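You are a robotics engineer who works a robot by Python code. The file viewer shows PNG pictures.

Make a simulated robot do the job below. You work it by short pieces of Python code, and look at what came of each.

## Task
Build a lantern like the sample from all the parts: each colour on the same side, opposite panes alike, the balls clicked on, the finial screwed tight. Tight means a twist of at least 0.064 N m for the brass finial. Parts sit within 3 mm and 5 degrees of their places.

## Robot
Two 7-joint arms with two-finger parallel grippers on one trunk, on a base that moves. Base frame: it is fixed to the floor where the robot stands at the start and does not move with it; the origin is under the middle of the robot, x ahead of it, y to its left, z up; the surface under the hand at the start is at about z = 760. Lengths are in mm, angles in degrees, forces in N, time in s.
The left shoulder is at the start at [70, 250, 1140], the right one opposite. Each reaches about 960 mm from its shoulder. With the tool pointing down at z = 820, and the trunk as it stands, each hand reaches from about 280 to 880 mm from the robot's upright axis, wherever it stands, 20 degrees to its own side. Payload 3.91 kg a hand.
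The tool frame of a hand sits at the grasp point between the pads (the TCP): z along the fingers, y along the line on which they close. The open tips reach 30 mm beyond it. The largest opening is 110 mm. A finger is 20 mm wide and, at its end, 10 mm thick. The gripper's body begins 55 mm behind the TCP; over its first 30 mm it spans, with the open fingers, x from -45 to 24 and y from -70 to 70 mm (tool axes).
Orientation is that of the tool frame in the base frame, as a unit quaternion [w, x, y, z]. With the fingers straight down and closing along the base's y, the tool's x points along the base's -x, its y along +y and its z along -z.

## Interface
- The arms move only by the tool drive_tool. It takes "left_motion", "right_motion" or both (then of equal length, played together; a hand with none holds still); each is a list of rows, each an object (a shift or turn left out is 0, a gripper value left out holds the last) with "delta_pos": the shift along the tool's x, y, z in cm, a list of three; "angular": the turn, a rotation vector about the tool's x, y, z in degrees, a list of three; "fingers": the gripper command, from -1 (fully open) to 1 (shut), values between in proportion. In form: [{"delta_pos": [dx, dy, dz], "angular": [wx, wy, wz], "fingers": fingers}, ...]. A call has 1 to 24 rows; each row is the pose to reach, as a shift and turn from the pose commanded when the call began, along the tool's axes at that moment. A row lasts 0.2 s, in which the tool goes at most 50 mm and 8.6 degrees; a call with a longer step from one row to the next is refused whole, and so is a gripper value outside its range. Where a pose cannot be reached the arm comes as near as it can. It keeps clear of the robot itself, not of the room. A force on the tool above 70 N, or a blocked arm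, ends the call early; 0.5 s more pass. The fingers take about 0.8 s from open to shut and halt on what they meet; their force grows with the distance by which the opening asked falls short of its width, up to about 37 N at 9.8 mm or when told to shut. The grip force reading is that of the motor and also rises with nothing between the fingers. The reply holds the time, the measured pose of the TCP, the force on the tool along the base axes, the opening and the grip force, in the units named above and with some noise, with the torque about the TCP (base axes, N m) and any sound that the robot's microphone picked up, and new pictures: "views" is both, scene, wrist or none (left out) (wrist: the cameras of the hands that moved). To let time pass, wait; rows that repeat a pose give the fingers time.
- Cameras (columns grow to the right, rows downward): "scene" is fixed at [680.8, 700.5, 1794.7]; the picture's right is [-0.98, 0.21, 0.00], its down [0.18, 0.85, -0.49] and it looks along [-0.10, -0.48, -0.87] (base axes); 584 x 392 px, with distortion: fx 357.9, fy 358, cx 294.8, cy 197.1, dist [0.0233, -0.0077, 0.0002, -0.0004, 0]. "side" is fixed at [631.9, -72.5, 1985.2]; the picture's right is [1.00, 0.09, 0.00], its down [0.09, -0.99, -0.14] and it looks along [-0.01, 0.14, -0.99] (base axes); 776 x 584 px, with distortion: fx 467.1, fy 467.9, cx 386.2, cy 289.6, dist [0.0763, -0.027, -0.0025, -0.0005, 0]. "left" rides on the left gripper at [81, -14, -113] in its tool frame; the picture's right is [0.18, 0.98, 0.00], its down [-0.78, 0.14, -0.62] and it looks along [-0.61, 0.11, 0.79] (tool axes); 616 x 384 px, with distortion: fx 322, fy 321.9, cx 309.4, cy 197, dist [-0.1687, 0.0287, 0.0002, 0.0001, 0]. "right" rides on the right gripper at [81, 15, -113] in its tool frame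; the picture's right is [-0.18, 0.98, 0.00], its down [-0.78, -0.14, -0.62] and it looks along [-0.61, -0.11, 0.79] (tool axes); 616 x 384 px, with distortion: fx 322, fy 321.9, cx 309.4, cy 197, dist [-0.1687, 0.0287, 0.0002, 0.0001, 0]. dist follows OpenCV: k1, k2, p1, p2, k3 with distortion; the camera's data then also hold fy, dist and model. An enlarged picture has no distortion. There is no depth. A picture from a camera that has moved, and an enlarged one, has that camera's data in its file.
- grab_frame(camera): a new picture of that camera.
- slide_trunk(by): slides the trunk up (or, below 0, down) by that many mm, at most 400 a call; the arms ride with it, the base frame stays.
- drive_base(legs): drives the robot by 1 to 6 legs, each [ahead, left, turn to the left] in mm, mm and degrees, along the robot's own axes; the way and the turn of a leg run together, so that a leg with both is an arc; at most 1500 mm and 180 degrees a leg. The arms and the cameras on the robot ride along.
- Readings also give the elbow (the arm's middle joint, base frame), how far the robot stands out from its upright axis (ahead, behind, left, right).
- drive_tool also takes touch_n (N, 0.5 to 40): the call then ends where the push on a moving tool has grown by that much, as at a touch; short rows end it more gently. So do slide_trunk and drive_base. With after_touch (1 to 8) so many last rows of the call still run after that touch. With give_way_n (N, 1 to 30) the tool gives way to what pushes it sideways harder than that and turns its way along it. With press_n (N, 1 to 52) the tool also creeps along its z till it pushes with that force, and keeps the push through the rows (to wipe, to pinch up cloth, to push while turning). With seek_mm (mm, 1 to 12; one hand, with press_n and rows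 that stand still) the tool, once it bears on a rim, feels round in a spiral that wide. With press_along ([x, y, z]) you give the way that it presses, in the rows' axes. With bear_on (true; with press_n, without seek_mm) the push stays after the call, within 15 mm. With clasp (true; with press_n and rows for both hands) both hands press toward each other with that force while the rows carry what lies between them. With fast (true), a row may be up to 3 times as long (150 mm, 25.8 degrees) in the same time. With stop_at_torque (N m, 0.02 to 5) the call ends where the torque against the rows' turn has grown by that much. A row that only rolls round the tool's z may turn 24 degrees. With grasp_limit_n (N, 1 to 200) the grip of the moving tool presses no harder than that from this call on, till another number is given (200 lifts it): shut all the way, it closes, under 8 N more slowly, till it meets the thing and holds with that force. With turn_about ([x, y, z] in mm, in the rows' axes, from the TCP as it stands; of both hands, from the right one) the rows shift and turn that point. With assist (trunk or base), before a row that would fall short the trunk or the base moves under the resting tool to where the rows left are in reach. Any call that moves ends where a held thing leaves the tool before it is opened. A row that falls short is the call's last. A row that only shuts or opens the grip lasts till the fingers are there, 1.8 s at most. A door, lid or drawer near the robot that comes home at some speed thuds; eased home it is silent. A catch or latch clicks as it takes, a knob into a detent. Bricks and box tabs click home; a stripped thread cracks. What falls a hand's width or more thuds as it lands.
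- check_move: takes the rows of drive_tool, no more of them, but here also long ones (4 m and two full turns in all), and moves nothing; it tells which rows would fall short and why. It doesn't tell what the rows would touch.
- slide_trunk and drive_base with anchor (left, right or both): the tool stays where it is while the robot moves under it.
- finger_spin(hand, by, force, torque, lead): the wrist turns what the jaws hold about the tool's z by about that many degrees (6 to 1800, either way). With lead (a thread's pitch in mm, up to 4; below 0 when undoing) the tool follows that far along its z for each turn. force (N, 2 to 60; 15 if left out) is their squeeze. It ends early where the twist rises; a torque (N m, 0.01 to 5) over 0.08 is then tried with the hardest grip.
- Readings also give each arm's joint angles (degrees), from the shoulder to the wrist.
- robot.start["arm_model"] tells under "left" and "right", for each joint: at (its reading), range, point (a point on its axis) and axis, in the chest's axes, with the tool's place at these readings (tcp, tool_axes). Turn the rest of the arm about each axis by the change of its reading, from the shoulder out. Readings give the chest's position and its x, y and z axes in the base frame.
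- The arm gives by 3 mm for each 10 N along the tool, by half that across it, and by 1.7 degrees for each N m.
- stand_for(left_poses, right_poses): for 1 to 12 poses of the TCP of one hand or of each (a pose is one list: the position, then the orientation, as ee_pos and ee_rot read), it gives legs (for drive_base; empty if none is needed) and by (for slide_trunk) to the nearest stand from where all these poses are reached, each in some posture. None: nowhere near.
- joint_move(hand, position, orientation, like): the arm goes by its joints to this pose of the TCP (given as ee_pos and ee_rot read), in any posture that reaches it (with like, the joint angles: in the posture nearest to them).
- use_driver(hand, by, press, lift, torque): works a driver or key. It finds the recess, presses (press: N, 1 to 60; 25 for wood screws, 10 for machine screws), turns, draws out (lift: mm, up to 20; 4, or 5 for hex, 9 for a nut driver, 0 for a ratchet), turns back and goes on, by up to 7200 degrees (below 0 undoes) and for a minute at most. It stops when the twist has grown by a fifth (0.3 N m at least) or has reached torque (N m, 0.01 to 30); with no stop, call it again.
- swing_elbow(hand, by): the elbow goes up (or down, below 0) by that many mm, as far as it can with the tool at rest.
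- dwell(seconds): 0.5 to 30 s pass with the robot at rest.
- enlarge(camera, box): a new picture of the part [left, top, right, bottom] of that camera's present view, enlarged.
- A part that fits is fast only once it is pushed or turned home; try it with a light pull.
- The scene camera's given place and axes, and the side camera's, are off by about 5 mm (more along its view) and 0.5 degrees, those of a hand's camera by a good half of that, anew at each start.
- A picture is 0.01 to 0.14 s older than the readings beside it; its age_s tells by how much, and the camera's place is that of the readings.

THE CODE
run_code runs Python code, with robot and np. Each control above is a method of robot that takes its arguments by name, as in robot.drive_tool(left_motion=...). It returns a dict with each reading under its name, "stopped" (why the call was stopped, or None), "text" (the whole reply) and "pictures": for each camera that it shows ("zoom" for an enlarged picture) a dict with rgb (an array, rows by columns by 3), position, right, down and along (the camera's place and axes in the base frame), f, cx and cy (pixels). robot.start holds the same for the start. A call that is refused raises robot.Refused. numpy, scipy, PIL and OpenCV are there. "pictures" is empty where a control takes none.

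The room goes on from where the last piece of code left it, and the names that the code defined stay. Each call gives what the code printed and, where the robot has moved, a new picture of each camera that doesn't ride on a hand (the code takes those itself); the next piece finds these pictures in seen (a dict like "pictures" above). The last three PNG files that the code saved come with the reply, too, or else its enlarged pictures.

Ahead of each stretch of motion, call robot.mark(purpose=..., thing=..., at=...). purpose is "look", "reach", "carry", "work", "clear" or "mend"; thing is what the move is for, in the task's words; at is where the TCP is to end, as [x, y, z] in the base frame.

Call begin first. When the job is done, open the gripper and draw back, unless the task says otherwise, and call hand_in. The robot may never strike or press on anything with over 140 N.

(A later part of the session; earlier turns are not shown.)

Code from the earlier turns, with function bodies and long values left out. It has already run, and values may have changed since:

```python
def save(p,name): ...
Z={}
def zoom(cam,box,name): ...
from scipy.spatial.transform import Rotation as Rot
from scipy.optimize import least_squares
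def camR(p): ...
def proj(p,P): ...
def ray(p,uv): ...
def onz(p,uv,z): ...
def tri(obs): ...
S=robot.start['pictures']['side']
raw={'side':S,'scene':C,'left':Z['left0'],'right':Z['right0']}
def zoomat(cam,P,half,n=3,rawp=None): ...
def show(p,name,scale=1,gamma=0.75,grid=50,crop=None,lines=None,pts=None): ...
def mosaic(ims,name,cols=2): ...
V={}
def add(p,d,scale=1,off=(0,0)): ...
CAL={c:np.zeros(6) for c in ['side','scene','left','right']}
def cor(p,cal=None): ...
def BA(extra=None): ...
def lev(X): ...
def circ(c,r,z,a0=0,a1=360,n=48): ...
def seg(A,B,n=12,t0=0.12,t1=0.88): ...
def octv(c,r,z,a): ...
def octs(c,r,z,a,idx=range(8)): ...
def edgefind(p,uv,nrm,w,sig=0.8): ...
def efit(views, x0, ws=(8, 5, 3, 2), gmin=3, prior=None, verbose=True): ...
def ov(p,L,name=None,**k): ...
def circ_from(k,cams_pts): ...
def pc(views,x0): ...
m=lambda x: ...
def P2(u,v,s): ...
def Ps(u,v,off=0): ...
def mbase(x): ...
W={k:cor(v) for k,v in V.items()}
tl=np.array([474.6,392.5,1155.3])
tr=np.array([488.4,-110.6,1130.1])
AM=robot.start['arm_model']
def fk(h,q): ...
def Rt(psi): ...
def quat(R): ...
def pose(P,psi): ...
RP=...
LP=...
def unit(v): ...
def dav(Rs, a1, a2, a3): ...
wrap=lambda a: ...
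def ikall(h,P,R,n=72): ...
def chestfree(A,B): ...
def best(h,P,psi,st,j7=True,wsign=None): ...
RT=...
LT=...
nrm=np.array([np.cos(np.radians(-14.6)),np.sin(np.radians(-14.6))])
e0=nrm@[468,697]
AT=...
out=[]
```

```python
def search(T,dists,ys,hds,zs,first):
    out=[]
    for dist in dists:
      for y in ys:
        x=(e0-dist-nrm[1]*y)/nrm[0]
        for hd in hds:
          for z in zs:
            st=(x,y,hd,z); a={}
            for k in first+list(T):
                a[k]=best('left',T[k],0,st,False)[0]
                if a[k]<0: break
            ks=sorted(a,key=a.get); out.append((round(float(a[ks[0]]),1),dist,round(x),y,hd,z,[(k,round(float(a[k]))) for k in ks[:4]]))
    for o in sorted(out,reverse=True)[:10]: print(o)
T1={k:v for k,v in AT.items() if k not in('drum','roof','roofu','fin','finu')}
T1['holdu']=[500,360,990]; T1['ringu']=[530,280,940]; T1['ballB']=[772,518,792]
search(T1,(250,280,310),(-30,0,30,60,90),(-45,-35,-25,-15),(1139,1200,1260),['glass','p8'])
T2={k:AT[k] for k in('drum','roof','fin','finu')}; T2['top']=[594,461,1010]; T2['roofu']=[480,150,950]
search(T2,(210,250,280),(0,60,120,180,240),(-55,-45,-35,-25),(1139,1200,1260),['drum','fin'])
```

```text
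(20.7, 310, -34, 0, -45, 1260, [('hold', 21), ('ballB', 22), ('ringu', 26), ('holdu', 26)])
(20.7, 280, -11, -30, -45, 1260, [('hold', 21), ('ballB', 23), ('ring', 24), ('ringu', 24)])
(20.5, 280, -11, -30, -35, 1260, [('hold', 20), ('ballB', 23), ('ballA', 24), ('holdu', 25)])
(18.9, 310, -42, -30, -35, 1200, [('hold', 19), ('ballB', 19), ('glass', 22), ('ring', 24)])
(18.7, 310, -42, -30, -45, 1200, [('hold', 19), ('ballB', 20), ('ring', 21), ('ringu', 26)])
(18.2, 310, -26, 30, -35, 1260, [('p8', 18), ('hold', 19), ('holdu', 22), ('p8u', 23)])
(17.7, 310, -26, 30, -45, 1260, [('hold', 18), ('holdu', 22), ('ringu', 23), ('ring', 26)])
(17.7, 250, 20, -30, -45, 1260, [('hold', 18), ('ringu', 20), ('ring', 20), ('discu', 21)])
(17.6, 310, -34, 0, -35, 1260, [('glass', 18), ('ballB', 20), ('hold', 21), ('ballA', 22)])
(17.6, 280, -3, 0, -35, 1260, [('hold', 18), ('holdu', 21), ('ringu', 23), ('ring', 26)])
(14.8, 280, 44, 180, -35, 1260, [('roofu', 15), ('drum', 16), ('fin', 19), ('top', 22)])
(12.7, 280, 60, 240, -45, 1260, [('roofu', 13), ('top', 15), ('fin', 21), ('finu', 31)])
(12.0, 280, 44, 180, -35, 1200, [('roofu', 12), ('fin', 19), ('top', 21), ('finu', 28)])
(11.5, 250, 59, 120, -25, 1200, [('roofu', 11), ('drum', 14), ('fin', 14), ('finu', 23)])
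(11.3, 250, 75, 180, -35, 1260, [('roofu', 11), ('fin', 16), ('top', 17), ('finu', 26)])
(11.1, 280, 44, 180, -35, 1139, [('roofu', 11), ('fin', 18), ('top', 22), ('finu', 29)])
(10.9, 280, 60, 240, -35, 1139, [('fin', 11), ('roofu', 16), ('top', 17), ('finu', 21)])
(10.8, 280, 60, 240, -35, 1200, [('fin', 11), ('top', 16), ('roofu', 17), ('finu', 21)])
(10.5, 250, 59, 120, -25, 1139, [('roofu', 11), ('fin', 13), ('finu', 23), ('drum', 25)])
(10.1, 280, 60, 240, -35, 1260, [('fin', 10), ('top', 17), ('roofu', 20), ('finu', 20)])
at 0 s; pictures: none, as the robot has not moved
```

```python
sc=W['sample','scene']
q=np.array([[443.35,-238.66],[480.17,-264.94],[487.78,-310.16]])
s=least_squares(lambda x:(octv(x,60,0,x[2])[[2,1,0],:2]-q).ravel(),[428,-296,-14]).x; print('sample centre',s)
z=cor(zoomat('scene',[s[0],s[1]+30,820],70,n=8))
z['rgb']=np.clip(z['rgb']*2.2,0,255).astype(np.uint8)
ov(z,[circ(s,28,784,0,160),circ(s,28.7,844,0,160),circ(s,55,776,0,160)],'a',scale=2)
for zz in (1139,1200,1230): print(zz,{k:round(best('left',T1[k],0,(0,0,-35,zz),False)[0]) for k in T1})
st=(0,0,-35,1230)
for P,psi in [([512,-124,792],-45),([594,461,810],-45),([663,-15,872],-104.4),([562,-409,872],-104.4),([620,405,885],-155.3),([568,517,885],-155.3),([620,405,885],24.7),([615,519,885],-20.3),([810,350,800],-20),([870,269,812],-20),([432,293,850],-45)]:
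    print(P,psi,*best('left',P,psi,st))
def q2R(q): return Rot.from_quat([q[1],q[2],q[3],q[0]]).as_matrix()
def psi_of(R): return np.degrees(np.arctan2(-R[1,0],-R[0,0]))
def tilt_of(R): return np.degrees(R[:2,2])
cmd={}; LOG=[]
def meas(r,h='left'): return np.array(r[h+'_ee_pos'],float),q2R(r[h+'_ee_rot'])
def rep(r,h='left'):
    LOG.append(r); P,R=meas(r,h)
    print('t',r['t'],'stop',r['stopped'],'P',P,'psi %.2f'%psi_of(R),'tilt',tilt_of(R),'F',r[h+'_force'],'T',r[h+'_wrist_torque'],'w',r[h+'_grip_width'],'gf',r[h+'_gripper_force'],'q',r[h+'_joint angles'])
    if h in cmd: print('   meas-cmd',P-cmd[h][0],np.degrees(Rot.from_matrix(R@cmd[h][1].T).as_rotvec()))
    known=set(robot.start.keys())
    ex=[l for l in r['text'].split('\n') if l.split(':')[0] not in known]
    if ex: print('   ',ex)
def rows_for(h,poses,fing=None):
    P0,R0=cmd[h]; rows=[]
    for i,(P,R) in enumerate(poses):
        d={'delta_pos':[float(v) for v in R0.T@(np.asarray(P)-P0)/10],'angular':[float(v) for v in np.degrees(Rot.from_matrix(R0.T@R).as_rotvec())]}
        if fing is not None and fing[i] is not None: d['fingers']=float(fing[i])
        rows.append(d)
    return rows
def fw(w): return float(np.clip(1-2*w/110.,-1,1))
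def path(h,pts,R1=None,vmax=44,wmax=8.0,rad=45,n=None,rspan=(0,1),ramp=2.0):
    # corner-rounded polyline from the commanded pose, eased at both ends
    P0,R0=cmd[h]; R1=R0 if R1 is None else R1
    K=[P0]+[np.asarray(p,float) for p in pts]; D=[K[0]]
    rads=rad if np.ndim(rad) else [rad]*len(K)
    for i in range(1,len(K)-1):
        a,b,c=K[i-1],K[i],K[i+1]; la,lc=np.linalg.norm(a-b),np.linalg.norm(c-b)
        p=b+(a-b)/la*min(rads[i-1],la*(0.5 if i>1 else 0.9)); q=b+(c-b)/lc*min(rads[i-1]*1.5,lc*(0.5 if i<len(K)-2 else 0.9))
        D+=[(1-t)**2*p+2*t*(1-t)*b+t*t*q for t in np.linspace(0,1,20)]
    D=np.array(D+[K[-1]]); s=np.r_[0,np.cumsum(np.linalg.norm(np.diff(D,axis=0),axis=1))]
    rv=Rot.from_matrix(R1@R0.T).as_rotvec(); ang=np.degrees(np.linalg.norm(rv))
    for N in ([n] if n else range(1,60)):
        k=np.arange(N)+0.5; v=np.minimum(1,np.minimum(k,N-k)/ramp); u=np.cumsum(v)/v.sum()
        ur=np.clip((u-rspan[0])/(rspan[1]-rspan[0]),0,1)
        if np.diff(np.r_[0,u]).max()*s[-1]<=vmax and np.diff(np.r_[0,ur]).max()*ang<=wmax: break
    return [(np.array([np.interp(a*s[-1],s,D[:,j]) for j in range(3)]),Rot.from_rotvec(rv*b).as_matrix()@R0) for a,b in zip(u,ur)]
def run(poses,fing=None,h='left',check=True,**k):
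    rows=rows_for(h,poses,fing)
    r=robot.drive_tool(**{h+'_motion':rows},**k)
    if r['stopped'] is None: cmd[h]=(np.array(poses[-1][0],float),poses[-1][1])
    else: cmd[h]=(meas(r,h)[0],poses[-1][1])
    rep(r,h); return r
def chk(poses,h='left'):
    t=robot.check_move(**{h+'_motion':rows_for(h,poses)})['text']; print(len(poses),'rows:',t); return t
```

```text
sample centre [ 429.45 -296.78  -13.08]
1139 {'disc': 34, 'discu': 31, 'b0': 37, 'p8': 29, 'p8u': 28, 'p1': 38, 'bnear': 33, 'bnearu': 33, 'hold': 7, 'holdu': 20, 'glass': 37, 'ballA': 40, 'ballAu': 48, 'ring': 13, 'ringu': 18, 'ballB': 49}
1200 {'disc': 39, 'discu': 32, 'b0': 39, 'p8': 28, 'p8u': 30, 'p1': 42, 'bnear': 35, 'bnearu': 32, 'hold': 12, 'holdu': 20, 'glass': 44, 'ballA': 34, 'ballAu': 50, 'ring': 19, 'ringu': 19, 'ballB': 44}
1230 {'disc': 39, 'discu': 33, 'b0': 42, 'p8': 27, 'p8u': 30, 'p1': 44, 'bnear': 36, 'bnearu': 32, 'hold': 14, 'holdu': 20, 'glass': 41, 'ballA': 31, 'ballAu': 47, 'ring': 22, 'ringu': 21, 'ballB': 41}
[512, -124, 792] -45 38.97244240222373 [  68.72   42.95 -102.01  100.17   66.57  -69.85   59.05] 85.0
[594, 461, 810] -45 42.06177028806428 [ 39.   104.94 -93.69  89.96 101.47 -36.47 -25.3 ] 40.00000000000001
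[663, -15, 872] -104.4 44.00559961396476 [  78.72   59.98 -100.73   93.71   80.71  -70.99  -27.63] 80.00000000000001
[562, -409, 872] -104.4 27.416344696476244 [ 75.11   4.42 -90.62  48.95  78.92 -80.17 -17.87] 95.0
[620, 405, 885] -155.3 38.77465324677598 [  47.41  108.23  -86.13   97.25   95.22  -51.56 -126.69] 54.999999999999986
[568, 517, 885] -155.3 36.296205281836365 [ 80.43  30.92 110.7   92.44 -79.47 -75.74 107.58] -85.0
[620, 405, 885] 24.7 38.7711552693317 [ 47.42 108.23 -86.14  97.24  95.23 -51.56  53.29] 54.999999999999986
[615, 519, 885] -20.3 37.40444219909392 [  80.23   31.14  109.6    84.99  -81.34  -75.74 -109.89] -85.0
[810, 350, 800] -20 53.062544306133965 [ 60.44  76.48 -92.67  55.06 100.08 -59.49  -3.06] 64.99999999999997
[870, 269, 812] -20 40.65912720334227 [ 58.57  63.93 -77.94  42.66  90.79 -69.01  -1.91] 80.00000000000001
[432, 293, 850] -45 14.209595823868483 [-45.7  130.81 -41.19 129.79 -12.72 -18.81 121.59] -4.999999999999995
at 0 s; pictures: a.png
```

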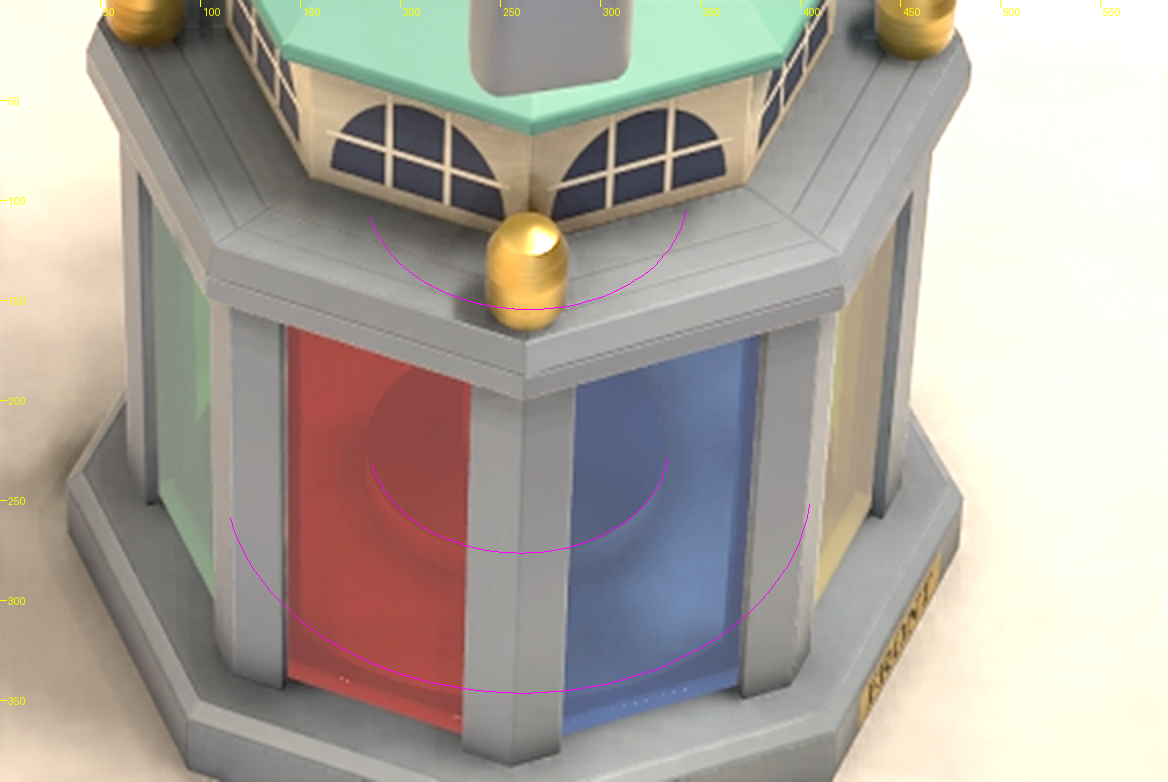

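```python
robot.mark(purpose='reach',thing='steel disc',at=[512,-124,792])
r=robot.slide_trunk(by=100); rep(r); rep(r,'right')
r=robot.drive_base(legs=[[-15,-20,-35]]); rep(r); rep(r,'right'); print(r['robot x, y, heading'],r['chest position'])
for c in ['left','right']:
    p=robot.grab_frame(camera=c)['pictures'][c]; raw[c]=p; save(p,c+'.png')
    P,R=meas(r,c); print(c,R.T@(p['position']-P),(R.T@camR(p)).T.round(4).tolist())
for c in ['left','right']:
    p=Z[c+'0']; P,R=meas(robot.start,c); print(c,R.T@(p['position']-P),(R.T@camR(p)).T.round(4).tolist())
```

```text
t 1.8 stop None P [ 475.5  391.1 1255.8] psi -0.00 tilt [ 0.   -0.34] F [-0.1, -0.5, -0.8] T [-0.01, 0.0, -0.02] w 109.9 gf 0.1 q [-15.0, 124.8, 26.9, 110.5, 124.2, -85.6, 32.1]
t 1.8 stop None P [ 489.  -111.4 1228.1] psi -0.00 tilt [-0.23 -0.11] F [-0.6, -0.1, 0.5] T [0.01, 0.01, 0.0] w 110.1 gf 0.1 q [99.0, 33.5, -72.4, 110.6, -74.4, 108.1, -99.3]
t 4.0 stop None P [ 593.6   33.4 1255.4] psi -34.91 tilt [-0.21 -0.29] F [0.5, -0.1, -0.5] T [0.01, 0.02, -0.02] w 109.9 gf 0.1 q [-14.9, 124.7, 26.9, 110.5, 124.2, -85.7, 32.1]
t 4.0 stop None P [ 315.  -385.  1228.9] psi -35.02 tilt [-0.14 -0.07] F [0.3, 0.0, 0.3] T [-0.03, -0.03, 0.0] w 110.1 gf 0.0 q [99.1, 33.4, -72.4, 110.5, -74.4, 108.1, -99.2]
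[-21.8, -12.0, -35.1] [-16.9, -15.1, 1240.2]
left [  82.26  -12.51 -112.91] [[0.1759, 0.9844, -0.0029], [-0.7756, 0.1368, -0.6162], [-0.6062, 0.1107, 0.7876]]
right [  80.15   13.86 -114.03] [[-0.1794, 0.9838, -0.0015], [-0.7756, -0.1424, -0.6149], [-0.6052, -0.1092, 0.7886]]
left [  79.    -13.85 -112.35] [[0.1796, 0.9837, -0.001], [-0.7752, 0.1409, -0.6158], [-0.6056, 0.1114, 0.7879]]
right [  80.63   16.2  -114.34] [[-0.1791, 0.9838, -0.0005], [-0.7742, -0.1413, -0.6169], [-0.607, -0.1101, 0.787]]
at 4 s; pictures: scene, side, left.png, right.png
```

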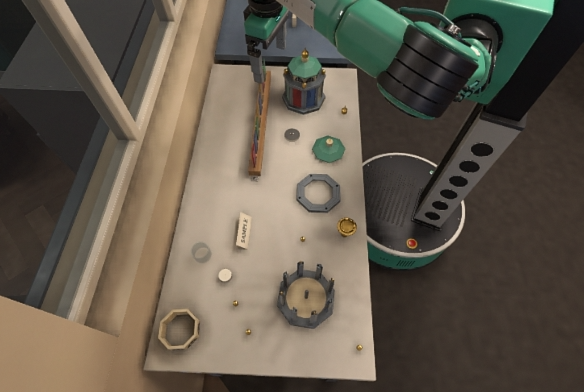

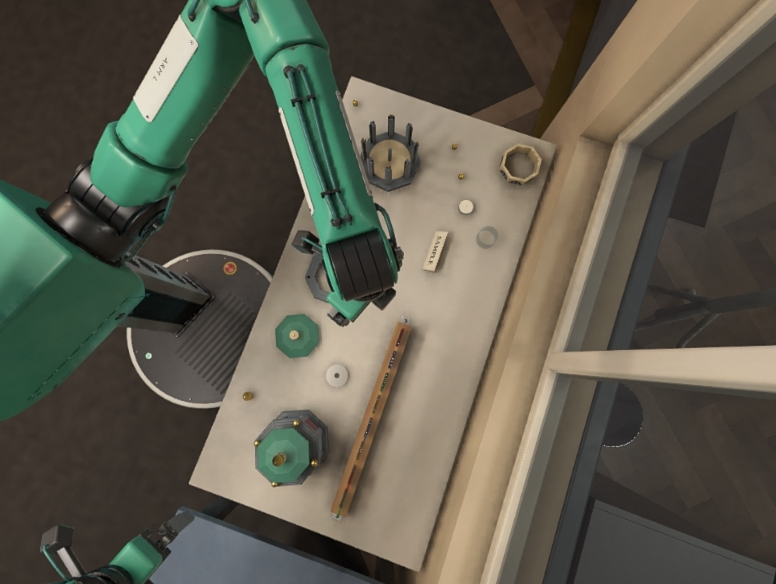

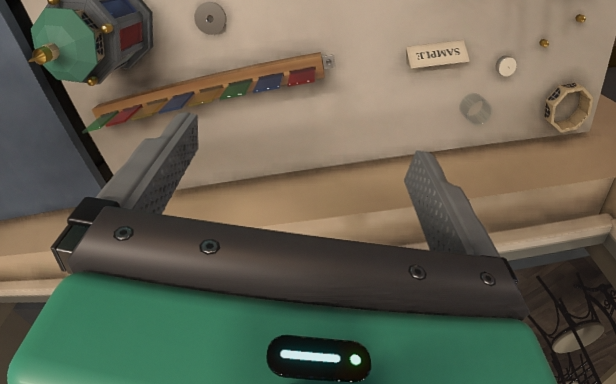

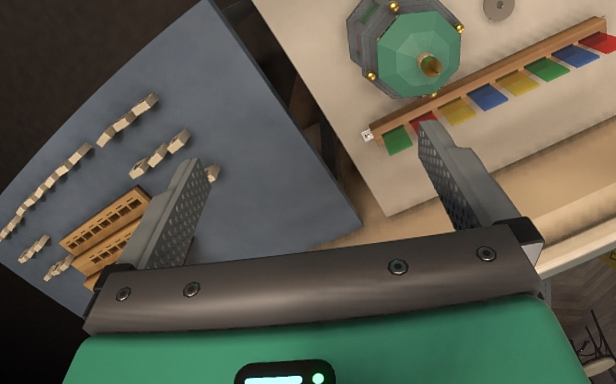

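```python
def rel(a,b): return camR(a).T@(b['position']-a['position']),np.degrees(Rot.from_matrix(camR(a).T@camR(b)).as_rotvec())
print(rel(Z['left0'],Z['right0']),rel(raw['left'],raw['right']))
print(raw['left']['position'],raw['left']['along'].tolist(),Z['left0']['along'].tolist())
V['sample2','right']=zoomat('right',[429,-297,850],130);V['sample2','left']=zoomat('left',[429,-297,850],130);V['sample2','side']=zoomat('side',[429,-297,850],110)
V['sample2','scene']=zoomat('scene',[429,-297,870],150)
V['finial2','side']=zoomat('side',[295,-194,770],40)
mosaic([show(V['sample2',c],None,gamma=0.6) for c in ['right','left','scene']]+[show(V['finial2','side'],None)],'a')
```

```text
(array([-468.91,  -73.55,  -23.81]), array([  0.02, -12.58,  16.4 ])) (array([-471.27,  -72.34,  -22.28]), array([  0.12, -12.56,  16.3 ]))
[ 519.4   70.8 1368.4] [0.5575, -0.2602, -0.7883] [0.6056, 0.1083, -0.7884]
at 4 s; pictures: a.png
```

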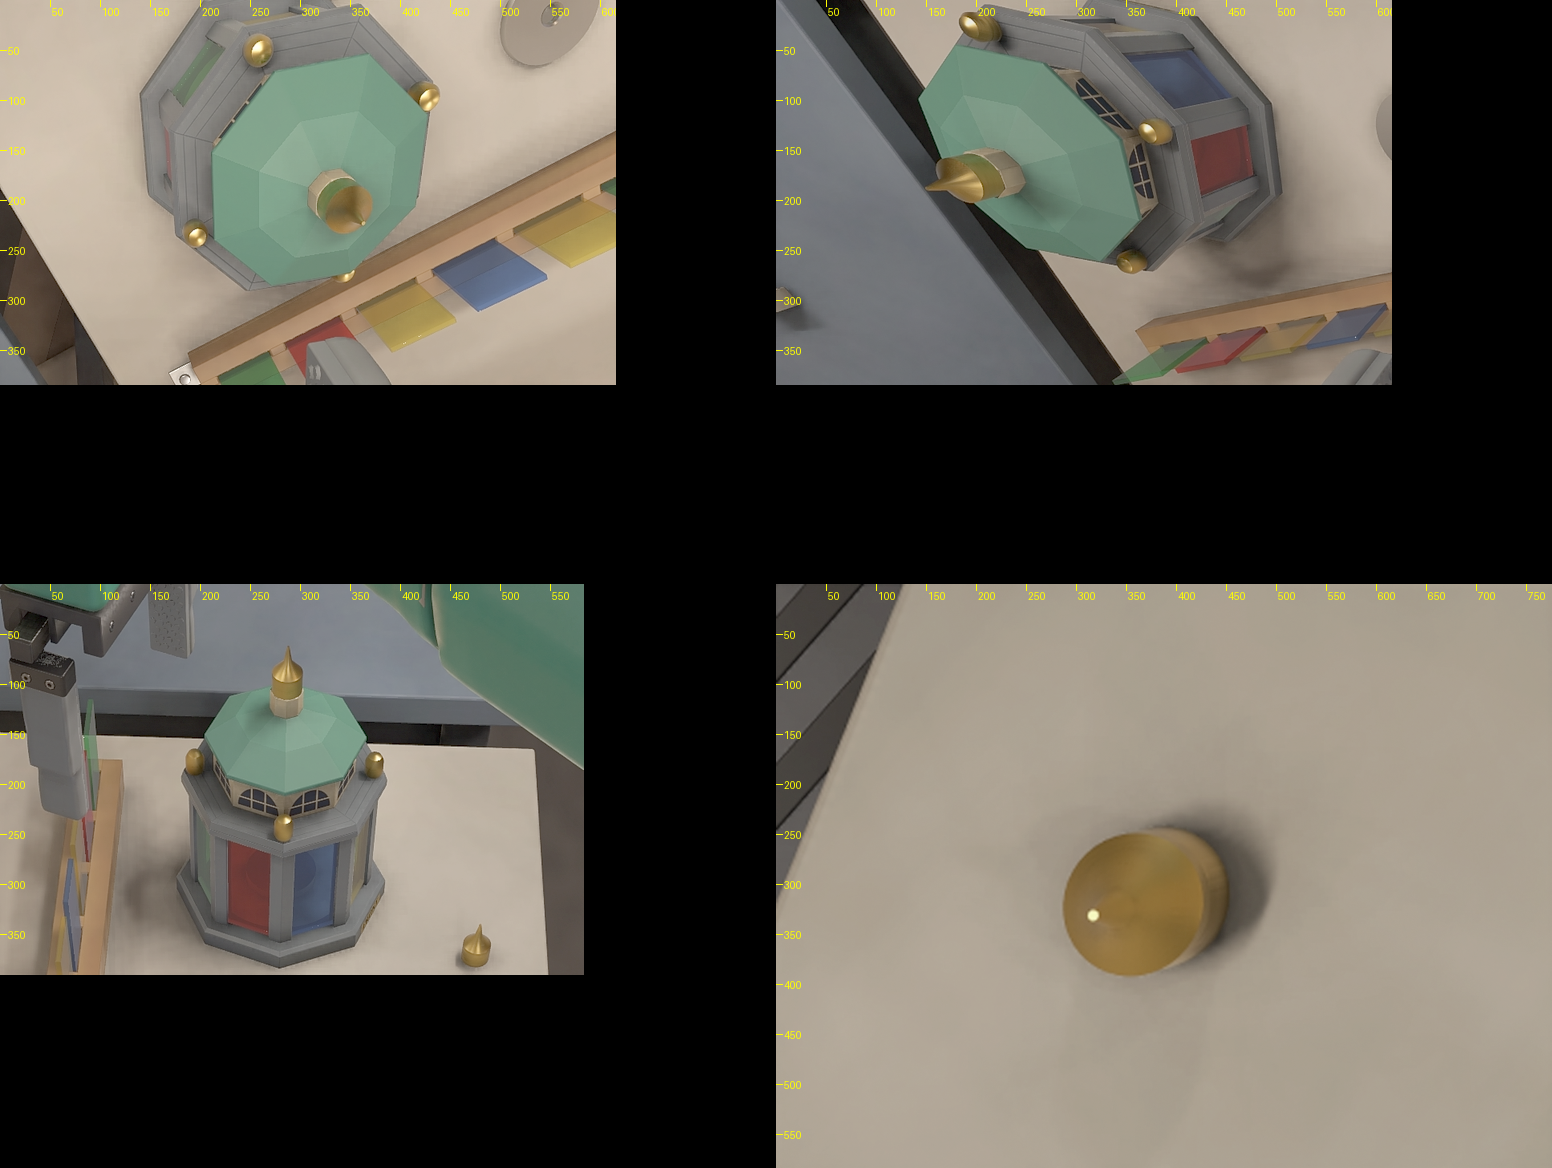

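```python
Rm=np.array([[0.1785,0.9840,0.0],[-0.7750,0.1406,-0.6161],[-0.6062,0.1100,0.7877]]).T
U,_,Vt=np.linalg.svd(Rm); Rm=U@Vt; tm=np.array([80.7,-14.3,-113.3])
a=unit(-tm+np.array([0,0,-8.])); print('aim',a)
MOUNT=np.zeros(6)
def intool(p,m=None):
    m=MOUNT if m is None else m
    q=dict(p); q['position']=tm+m[:3]; q['right'],q['down'],q['along']=(Rot.from_rotvec(np.radians(m[3:])).as_matrix()@Rm).T; return q
def zbox(box,cam='left',n=3):
    acc=[]
    for i in range(n):
        z=robot.enlarge(camera=cam,box=[int(b) for b in box])['pictures']['zoom']; acc.append(z['rgb'].astype(float))
    z=dict(z); z['rgb']=np.clip(np.mean(acc,0),0,255).astype(np.uint8); z['cam']=cam
    return z
FA=zbox([70,100,230,230]);FB=zbox([385,140,545,270]);FC=zbox([40,100,560,330])
def fingerL(w,s): 
    y=s*w/2
    return [np.array([[10,y,-45],[10,y,30],[-10,y,30],[-10,y,-45]])]
L=fingerL(110,1)+fingerL(110,-1)+[np.array([[22.5,-54,-55],[22.5,54,-55]])]
mosaic([ov(intool(FA),L,scale=2,gamma=0.6),ov(intool(FB),L,scale=2,gamma=0.6)],'a',cols=1); ov(intool(FC),L,'b',scale=2,gamma=0.6)
```

```text
aim [-0.6   0.11  0.79]
at 4 s; pictures: a.png, b.png
```

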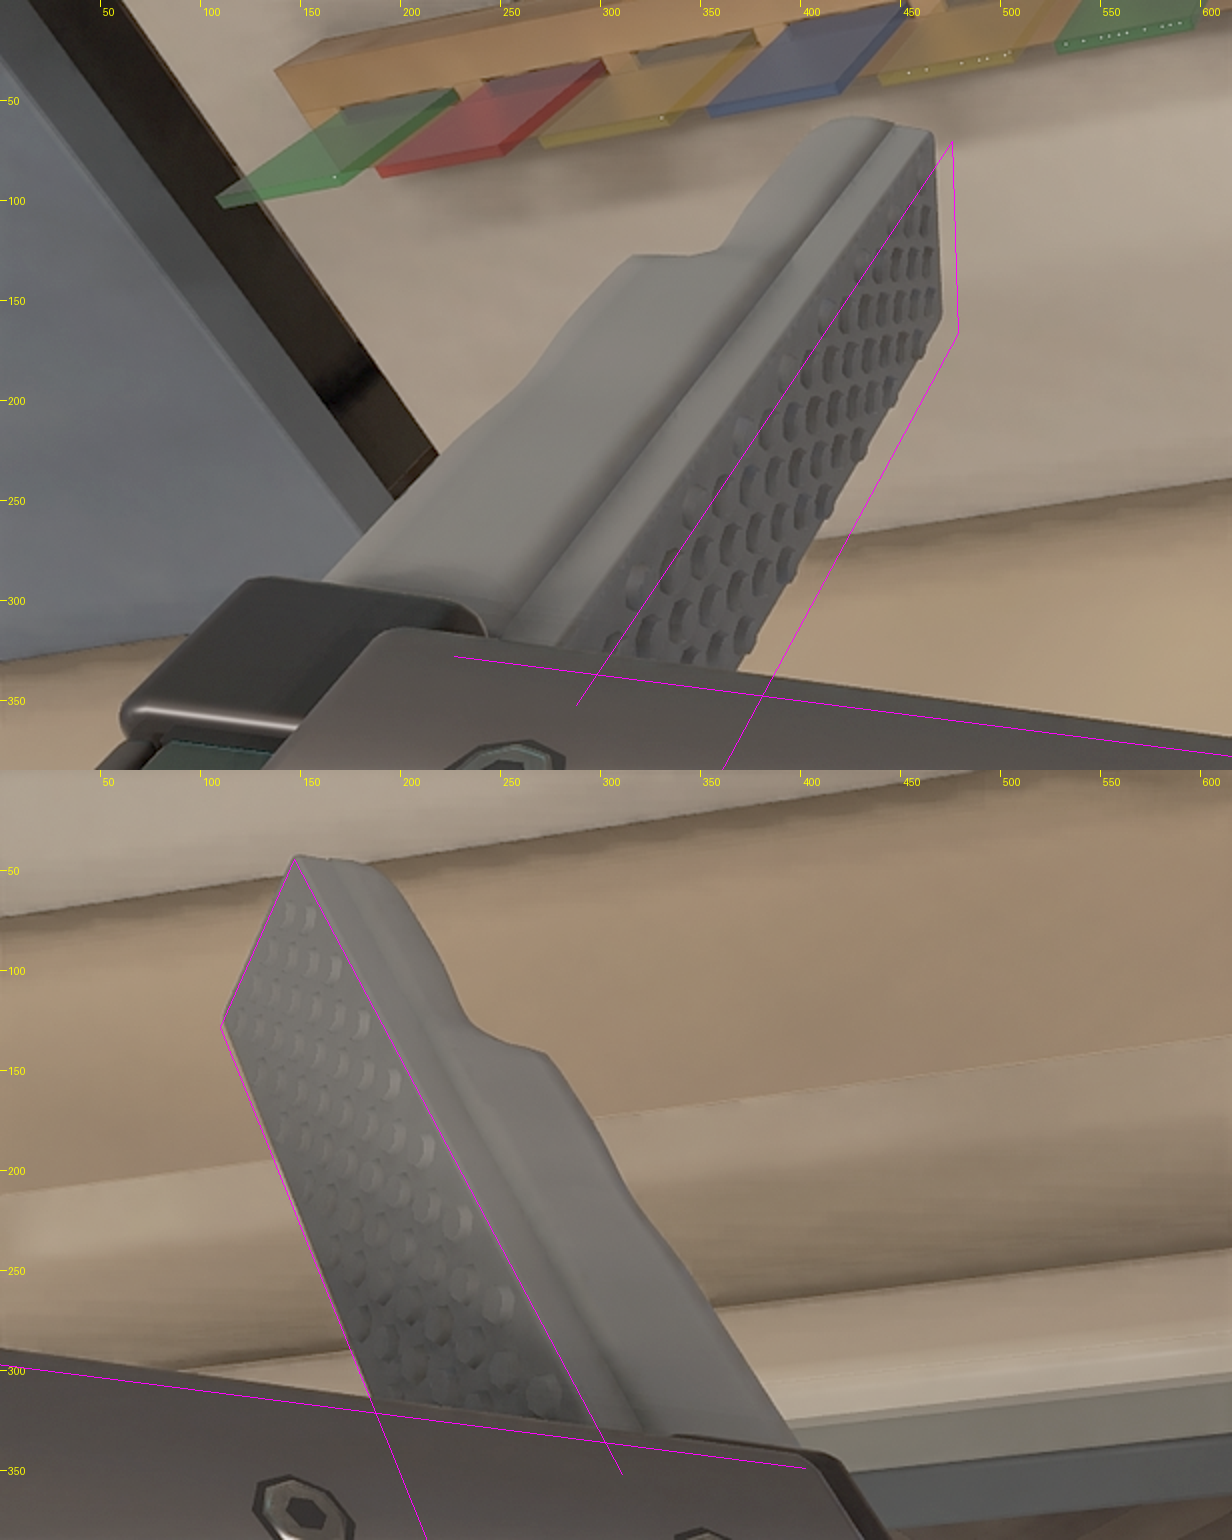

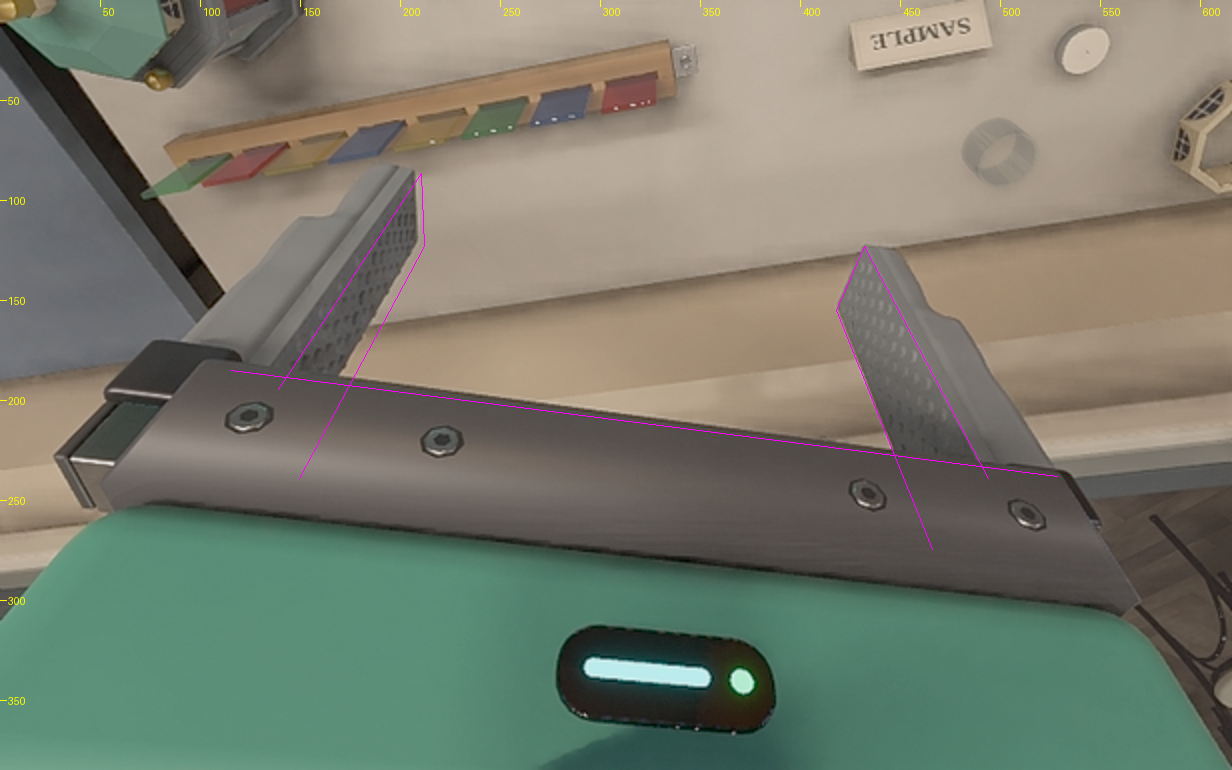

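```python
def linedist(p,A,B,uv):
    a,b=proj(p,[A,B]); t=unit(b-a); return t[0]*(uv[1]-a[1])-t[1]*(uv[0]-a[0])
def fres(x):
    m=x[:6]; hw,tz,po,rx,rz,sx,sz,s1,s2=x[6:15]; y=55+po
    a,b,c=intool(FA,m),intool(FB,m),intool(FC,m)
    r=list(proj(a,[hw,-y,tz])[0]-P2(934,132,2))+list(proj(a,[-hw,-y,tz])[0]-P2(942,316,2))+list(proj(b,[hw,y,tz])[0]-P2(296,854-770,2))+list(proj(b,[-hw,y,tz])[0]-P2(222,1021-770,2))
    r+=[linedist(a,[hw,-y,0],[hw,-y,-40],P2(560,647,2))/2,linedist(a,[-hw,-y,0],[-hw,-y,-40],P2(737,672,2))/2,linedist(b,[hw,y,0],[hw,y,-40],P2(588,650,2))/2,linedist(b,[-hw,y,0],[-hw,y,-40],P2(372,627,2))/2]
    r+=[linedist(p,[rx,-50,rz],[rx,50,rz],q) for p,q in [(a,P2(500,637,2)),(a,P2(1230,738,2)),(b,P2(0,578,2)),(b,P2(660,665,2))]]
    r+=list((proj(c,[[sx,-s1,sz],[sx,-s2,sz],[sx,s2,sz],[sx,s1,sz]])-np.array([P2(249,417,2),P2(442,441,2),P2(868,494,2),P2(1027,515,2)])).ravel()/0.4)
    return np.r_[r,m[:3]/2.5,m[3:]/0.3,(hw-10)/0.3,(tz-30)/0.3,po/0.3,(rx-22.5)/2,(rz+55)/2,(sx-23)/2,(sz+60)/4]
s=least_squares(fres,np.r_[np.zeros(6),10,30,0,22.5,-55,23,-60,45,25]); FX=s.x
print(s.x,'\n',s.fun); print('sd',np.sqrt(np.diag(np.linalg.inv(s.jac.T@s.jac))))
print('from world fit',Rm@CAL['left'][:3],Rm@CAL['left'][3:])
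MOUNT=s.x[:6]
print(cor(dict(raw['left'],cam='left'))['position'])
```

```text
[ -1.55   2.38   1.28   0.44  -0.04   0.08   9.64  29.98   0.16  22.97 -54.54  21.89 -61.71  46.43  25.49] 
 [-0.22 -0.95 -0.1   1.23 -0.46  0.47  0.08 -0.85  0.66 -0.12  0.5  -0.19 -0.61  0.9   0.23 -0.54 -0.09 -0.43  0.19  0.    0.12  0.84 -0.14 -0.4  -0.62  0.95
  0.51  1.47 -0.15  0.27 -1.2  -0.06  0.52  0.24  0.23 -0.55 -0.43]
sd [0.56 0.38 0.83 0.09 0.18 0.1  0.1  0.3  0.28 1.43 1.46 0.87 0.92 0.73 0.41]
from world fit [-0.22  0.73 -3.45] [0.19 0.02 0.19]
[ 520.01   71.28 1371.85]
at 4 s; pictures: none, as the robot has not moved
```

```python
def tool_from_cam(p):
    R=camR(p)@Rm.T; return p['position']-R@tm,R
def avgpose(r,p):
    P1,R1=meas(r); P2_,R2=tool_from_cam(p)
    return (P1+P2_)/2,Rot.from_matrix([R1,R2]).mean().as_matrix()
cmd['left']=avgpose(r,raw['left']); print(cmd['left'][0],psi_of(cmd['left'][1]),tilt_of(cmd['left'][1]))
ps=path('left',[[512.2,-124.3,960],[512.2,-124.3,850]],Rt(-42.8),rad=100)
t=chk(ps)
```

```text
[ 593.5    34.63 1255.21] -34.98897195178205 [-0.17 -0.22]
13 rows: left hand would fall short: row 11, 12, 13 (row 11: joint 1, 2 at its end (1 is at the shoulder); short by 19.0 mm and 0.0 degrees; another posture of the arm reaches the last pose; with assist the robot looks for a place from which the rows are in reach)
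at 4 s; pictures: scene, side
```

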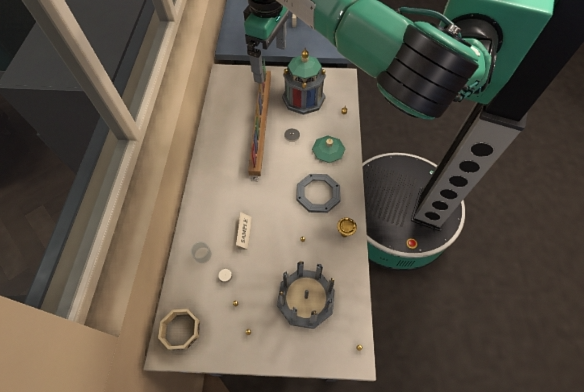

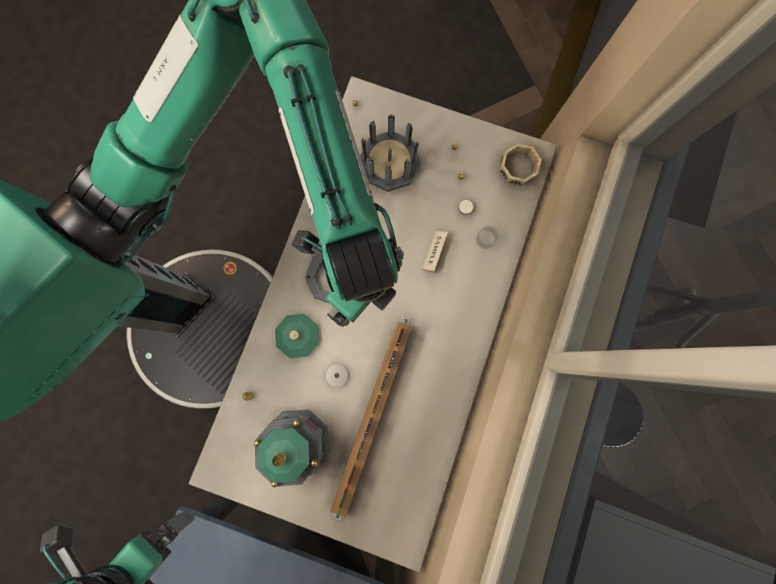

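```python
st=(-17,-15,-35,1240)
def fkw(h,q,st):
    P,R,pts=fk(h,q); Rz=Rot.from_euler('z',st[2],degrees=True).as_matrix(); o=np.array([st[0],st[1],st[3]])
    return Rz@P+o,Rz@R,pts@Rz.T+o
q0=np.array(r['left_joint angles'])
for z in (850,950,1040):
    mg,q1,ph=best('left',[512.2,-124.3,z],-42.8,st); print(z,mg,q1,ph)
    for t in np.linspace(0,1,9):
        P,R,pts=fkw('left',q0+(q1-q0)*t,st); print('   ',P,R[:,2],pts[3])
def branch(P,psi,st=st):
    Rz=Rot.from_euler('z',st[2],degrees=True).as_matrix()
    Q,E,Wc,ph=ikall('left',Rz.T@(np.array(P,float)-[st[0],st[1],st[3]]),Rz.T@Rt(psi),n=180)
    rg=np.array(AM['left']['range']); mg=np.minimum(Q-rg[:,0],rg[:,1]-Q).min(-1)
    mg=np.where((Q[...,5]<0)&(Q[...,2]<-50)&(Q[...,0]>0),mg,-99); k=np.unravel_index(np.argmax(mg),mg.shape); return round(mg[k]),Q[k].round(),ph[k[2]].round(),round(E[k[2],2]+st[3])
for P,psi in [([432,293,850],-43),([432,293,900],-43),([594,461,810],-43),([594,461,1000],-43),([486,618,792],0),([476,132,792],-60),([568,517,885],-155)]: print(P,branch(P,psi))
```

```text
850 40.12870761785966 [  72.84   47.24 -100.21  103.87   70.76  -73.07   58.73] 85.0
    [ 589.17   36.81 1259.84] [ 0.01 -0.01 -1.  ] [ 428.73  371.89 1463.88]
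    [ 628.23  113.57 1216.31] [ 0.01 -0.07 -1.  ] [ 412.29  428.79 1411.98]
    [ 646.29  160.08 1147.7 ] [-0.02 -0.13 -0.99] [ 407.05  463.46 1346.87]
    [ 648.82  165.86 1066.61] [-0.07 -0.17 -0.98] [ 415.08  473.2  1277.64]
    [639.46 132.36 988.41] [-0.13 -0.2  -0.97] [ 435.94  457.94 1213.97]
    [620.52  71.25 924.77] [-0.18 -0.18 -0.97] [ 466.66  420.19 1164.66]
    [595.29  -0.6  880.2 ] [-0.18 -0.13 -0.98] [ 502.34  364.58 1136.36]
    [570.32 -67.29 852.97] [-0.11 -0.05 -0.99] [ 536.92  297.14 1132.75]
    [ 555.61 -118.48  839.4 ] [ 0.03  0.03 -1.  ] [ 564.09  224.4  1154.19]
950 34.03839131477059 [  90.33   48.81 -106.82  109.96   82.98  -75.07   60.18] 80.00000000000001
    [ 589.17   36.81 1259.84] [ 0.01 -0.01 -1.  ] [ 428.73  371.89 1463.88]
    [ 619.77  112.32 1224.7 ] [ 0.   -0.09 -1.  ] [ 406.73  432.11 1414.01]
    [ 632.08  152.28 1165.46] [-0.03 -0.17 -0.98] [ 399.71  467.91 1349.11]
    [ 632.4   148.03 1096.79] [-0.09 -0.24 -0.97] [ 410.09  476.37 1281.15]
    [ 623.36  104.58 1034.92] [-0.16 -0.28 -0.95] [ 436.5   458.1  1222.54]
    [605.72  37.64 989.96] [-0.2  -0.27 -0.94] [ 473.98  417.06 1184.02]
    [582.44 -33.09 963.07] [-0.21 -0.21 -0.96] [ 514.99  359.75 1172.75]
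    [561.66 -90.89 949.73] [-0.13 -0.11 -0.99] [ 550.83  294.05 1191.36]
    [ 555.84 -126.3   946.71] [ 0.03  0.01 -1.  ] [ 573.04  227.93 1237.79]
1040 31.96085835169366 [ 107.25   48.42 -112.99  112.04   95.78  -76.06   58.75] 75.00000000000001
    [ 589.17   36.81 1259.84] [ 0.01 -0.01 -1.  ] [ 428.73  371.89 1463.88]
    [ 614.03  111.62 1233.4 ] [-0.   -0.11 -0.99] [ 401.67  435.96 1414.25]
    [ 622.71  145.99 1182.68] [-0.05 -0.23 -0.97] [ 393.57  472.59 1347.55]
    [ 621.94  132.65 1125.21] [-0.11 -0.32 -0.94] [ 407.05  478.7  1279.45]
    [ 612.9    80.23 1078.42] [-0.19 -0.37 -0.91] [ 439.19  456.01 1225.75]
    [ 594.9     8.46 1050.55] [-0.24 -0.36 -0.9 ] [ 482.18  410.58 1199.06]
    [ 571.41  -60.5  1039.15] [-0.24 -0.28 -0.93] [ 525.05  351.46 1206.36]
    [ 553.12 -109.91 1037.65] [-0.16 -0.16 -0.97] [ 556.    288.81 1247.84]
    [ 554.52 -131.59 1044.88] [ 0.02 -0.01 -1.  ] [ 564.69  232.02 1317.25]
[432, 293, 850] (18, array([  2., 111., -67., 126.,  53., -29.,  42.]), np.float64(28.0), 1370)
[432, 293, 900] (14, array([  9., 119., -70., 130.,  64., -30.,  32.]), np.float64(30.0), 1416)
[594, 461, 810] (44, array([ 34., 103., -90.,  85., 107., -36., -29.]), np.float64(38.0), 1297)
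[594, 461, 1000] (28, array([ 73., 119., -90.,  95.,  95., -74., -27.]), np.float64(74.0), 1291)
[486, 618, 792] (23, array([  51.,  108., -124.,   74.,  139.,  -28.,  -28.]), np.float64(20.0), 1301)
[476, 132, 792] (25, array([ 23.,  81., -67., 119.,  55., -61.,  26.]), np.float64(72.0), 1169)
[568, 517, 885] (26, array([  88.,  119., -115.,   87.,   89.,  -64., -146.]), np.float64(70.0), 1238)
at 4 s; pictures: none, as the robot has not moved
```

```python
_ik=ikall
def ikall(h,P,R,n=72):
    o=_ik(h,P,R,n)
    if o is None: return None
    pt=np.array(AM[h]['point']); o[0][...,3]+=AM[h]['at'][3]-np.degrees(np.arccos(unit(pt[3]-pt[1])@unit(pt[5]-pt[3])))
    return o
mg,q1,ph=best('left',[512.2,-124.3,950],-42.8,st); print(mg,q1,ph,fkw('left',q1,st)[0])
q1=branch([512.2,-124.3,950],-42.8)[1]; print(q1)
robot.mark(purpose='reach',thing='steel disc',at=[512.2,-124.3,791])
r=robot.joint_move(hand='left',position=[512.2,-124.3,950],orientation=[float(v) for v in quat(Rt(-42.8))],like=[float(v) for v in q1])
cmd['left']=(np.array([512.2,-124.3,950]),Rt(-42.8)); rep(r)
def snap(name=None):
    p=dict(robot.grab_frame(camera='left')['pictures']['left']); p['cam']='left'; raw['left']=p
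    P,R=tool_from_cam(p); print('cam-derived TCP',P,'d',P-cmd['left'][0],np.degrees(Rot.from_matrix(R@cmd['left'][1].T).as_rotvec()))
    if name: show(p,name,scale=2,gamma=0.8)
    return p
p=snap('a')
```

```text
28.075553906841805 [  90.33   48.81 -106.82  115.92   82.98  -75.07   60.18] 80.00000000000001 [ 512.22 -124.26  950.09]
[  99.   46. -118.  116.   87.  -68.   61.]
t 9.6 stop None P [ 510.6 -124.   950.5] psi -42.92 tilt [-0.32  0.13] F [-0.3, -0.8, 1.2] T [-0.02, 0.01, 0.0] w 109.9 gf 0.1 q [97.1, 47.7, -114.6, 116.9, 85.5, -70.5, 61.0]
   meas-cmd [-1.6  0.3  0.5] [ 0.13  0.32 -0.12]
cam-derived TCP [ 511.64 -124.25  946.97] d [-0.56  0.05 -3.03] [ 0.04  0.42 -0.08]
at 10 s; pictures: scene, side, a.png
```

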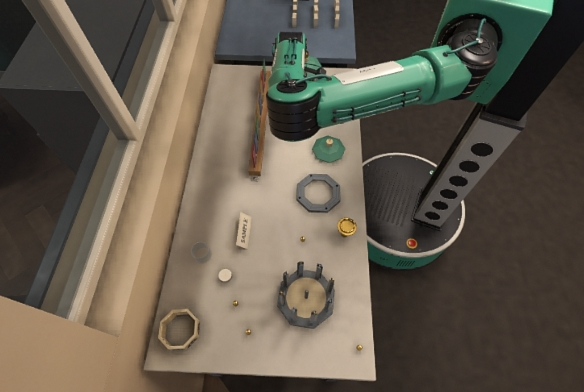

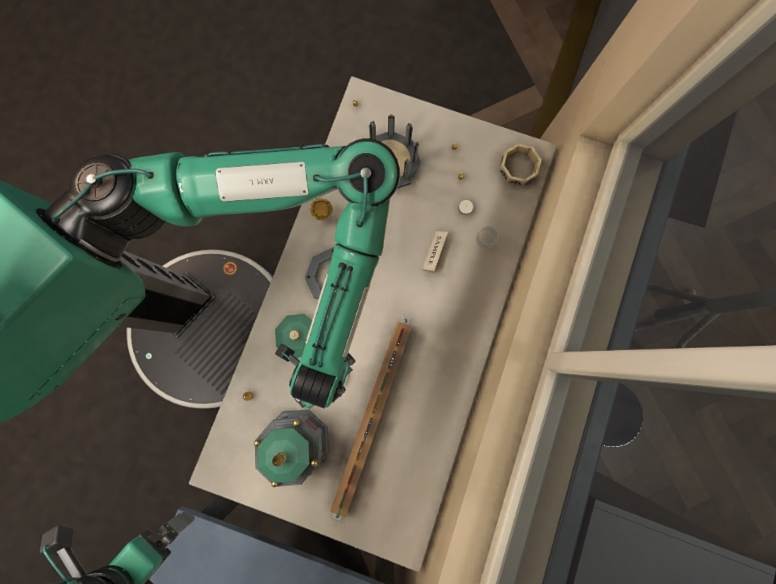

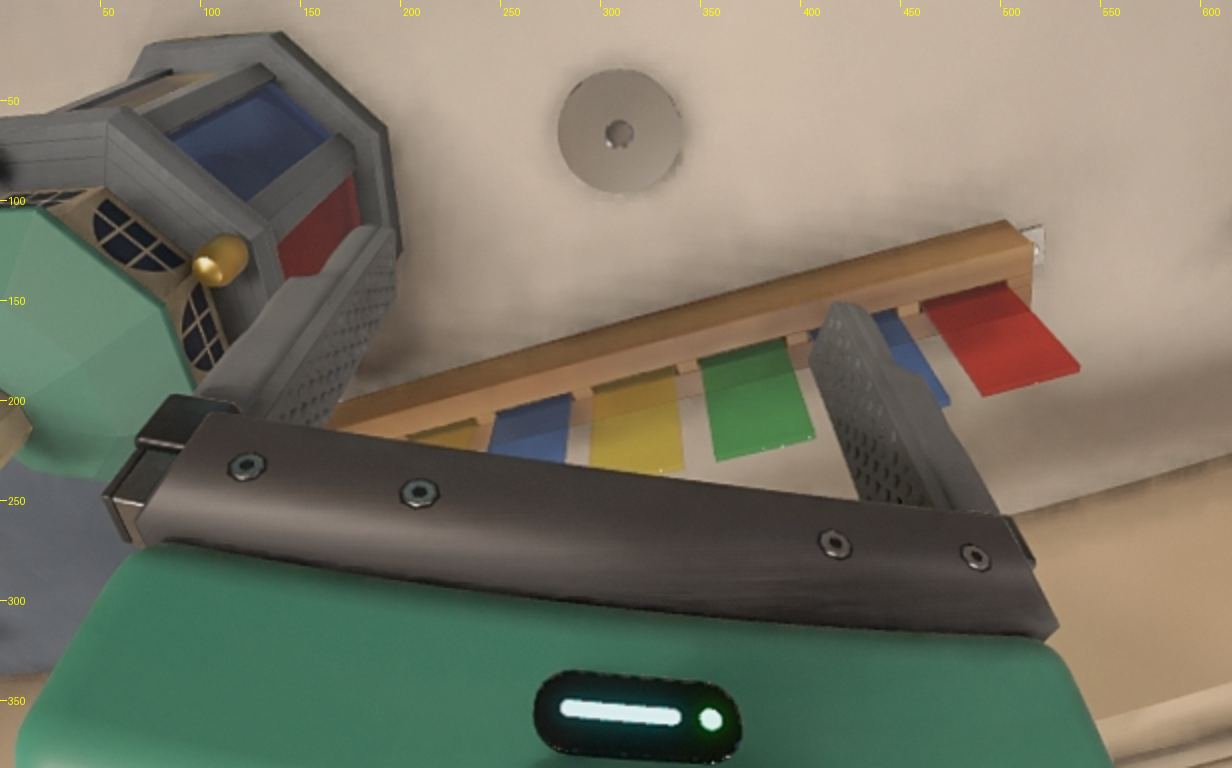

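```python
H2={'disc':zoomat('left',[512,-124,767],45),'rack':zoomat('left',[660,-10,830],70),'g':zoomat('left',[628,-155,840],70),'s':zoomat('left',[445,-235,820],70,n=8)}
mosaic([show(H2[k],None,scale=1.5) for k in ['disc','rack','g','s']],'a')
z=dict(H2['s']); z['rgb']=np.clip(z['rgb']*2.4,0,255).astype(np.uint8); show(z,'b',scale=2)
```

```text
at 10 s; pictures: a.png, b.png
```

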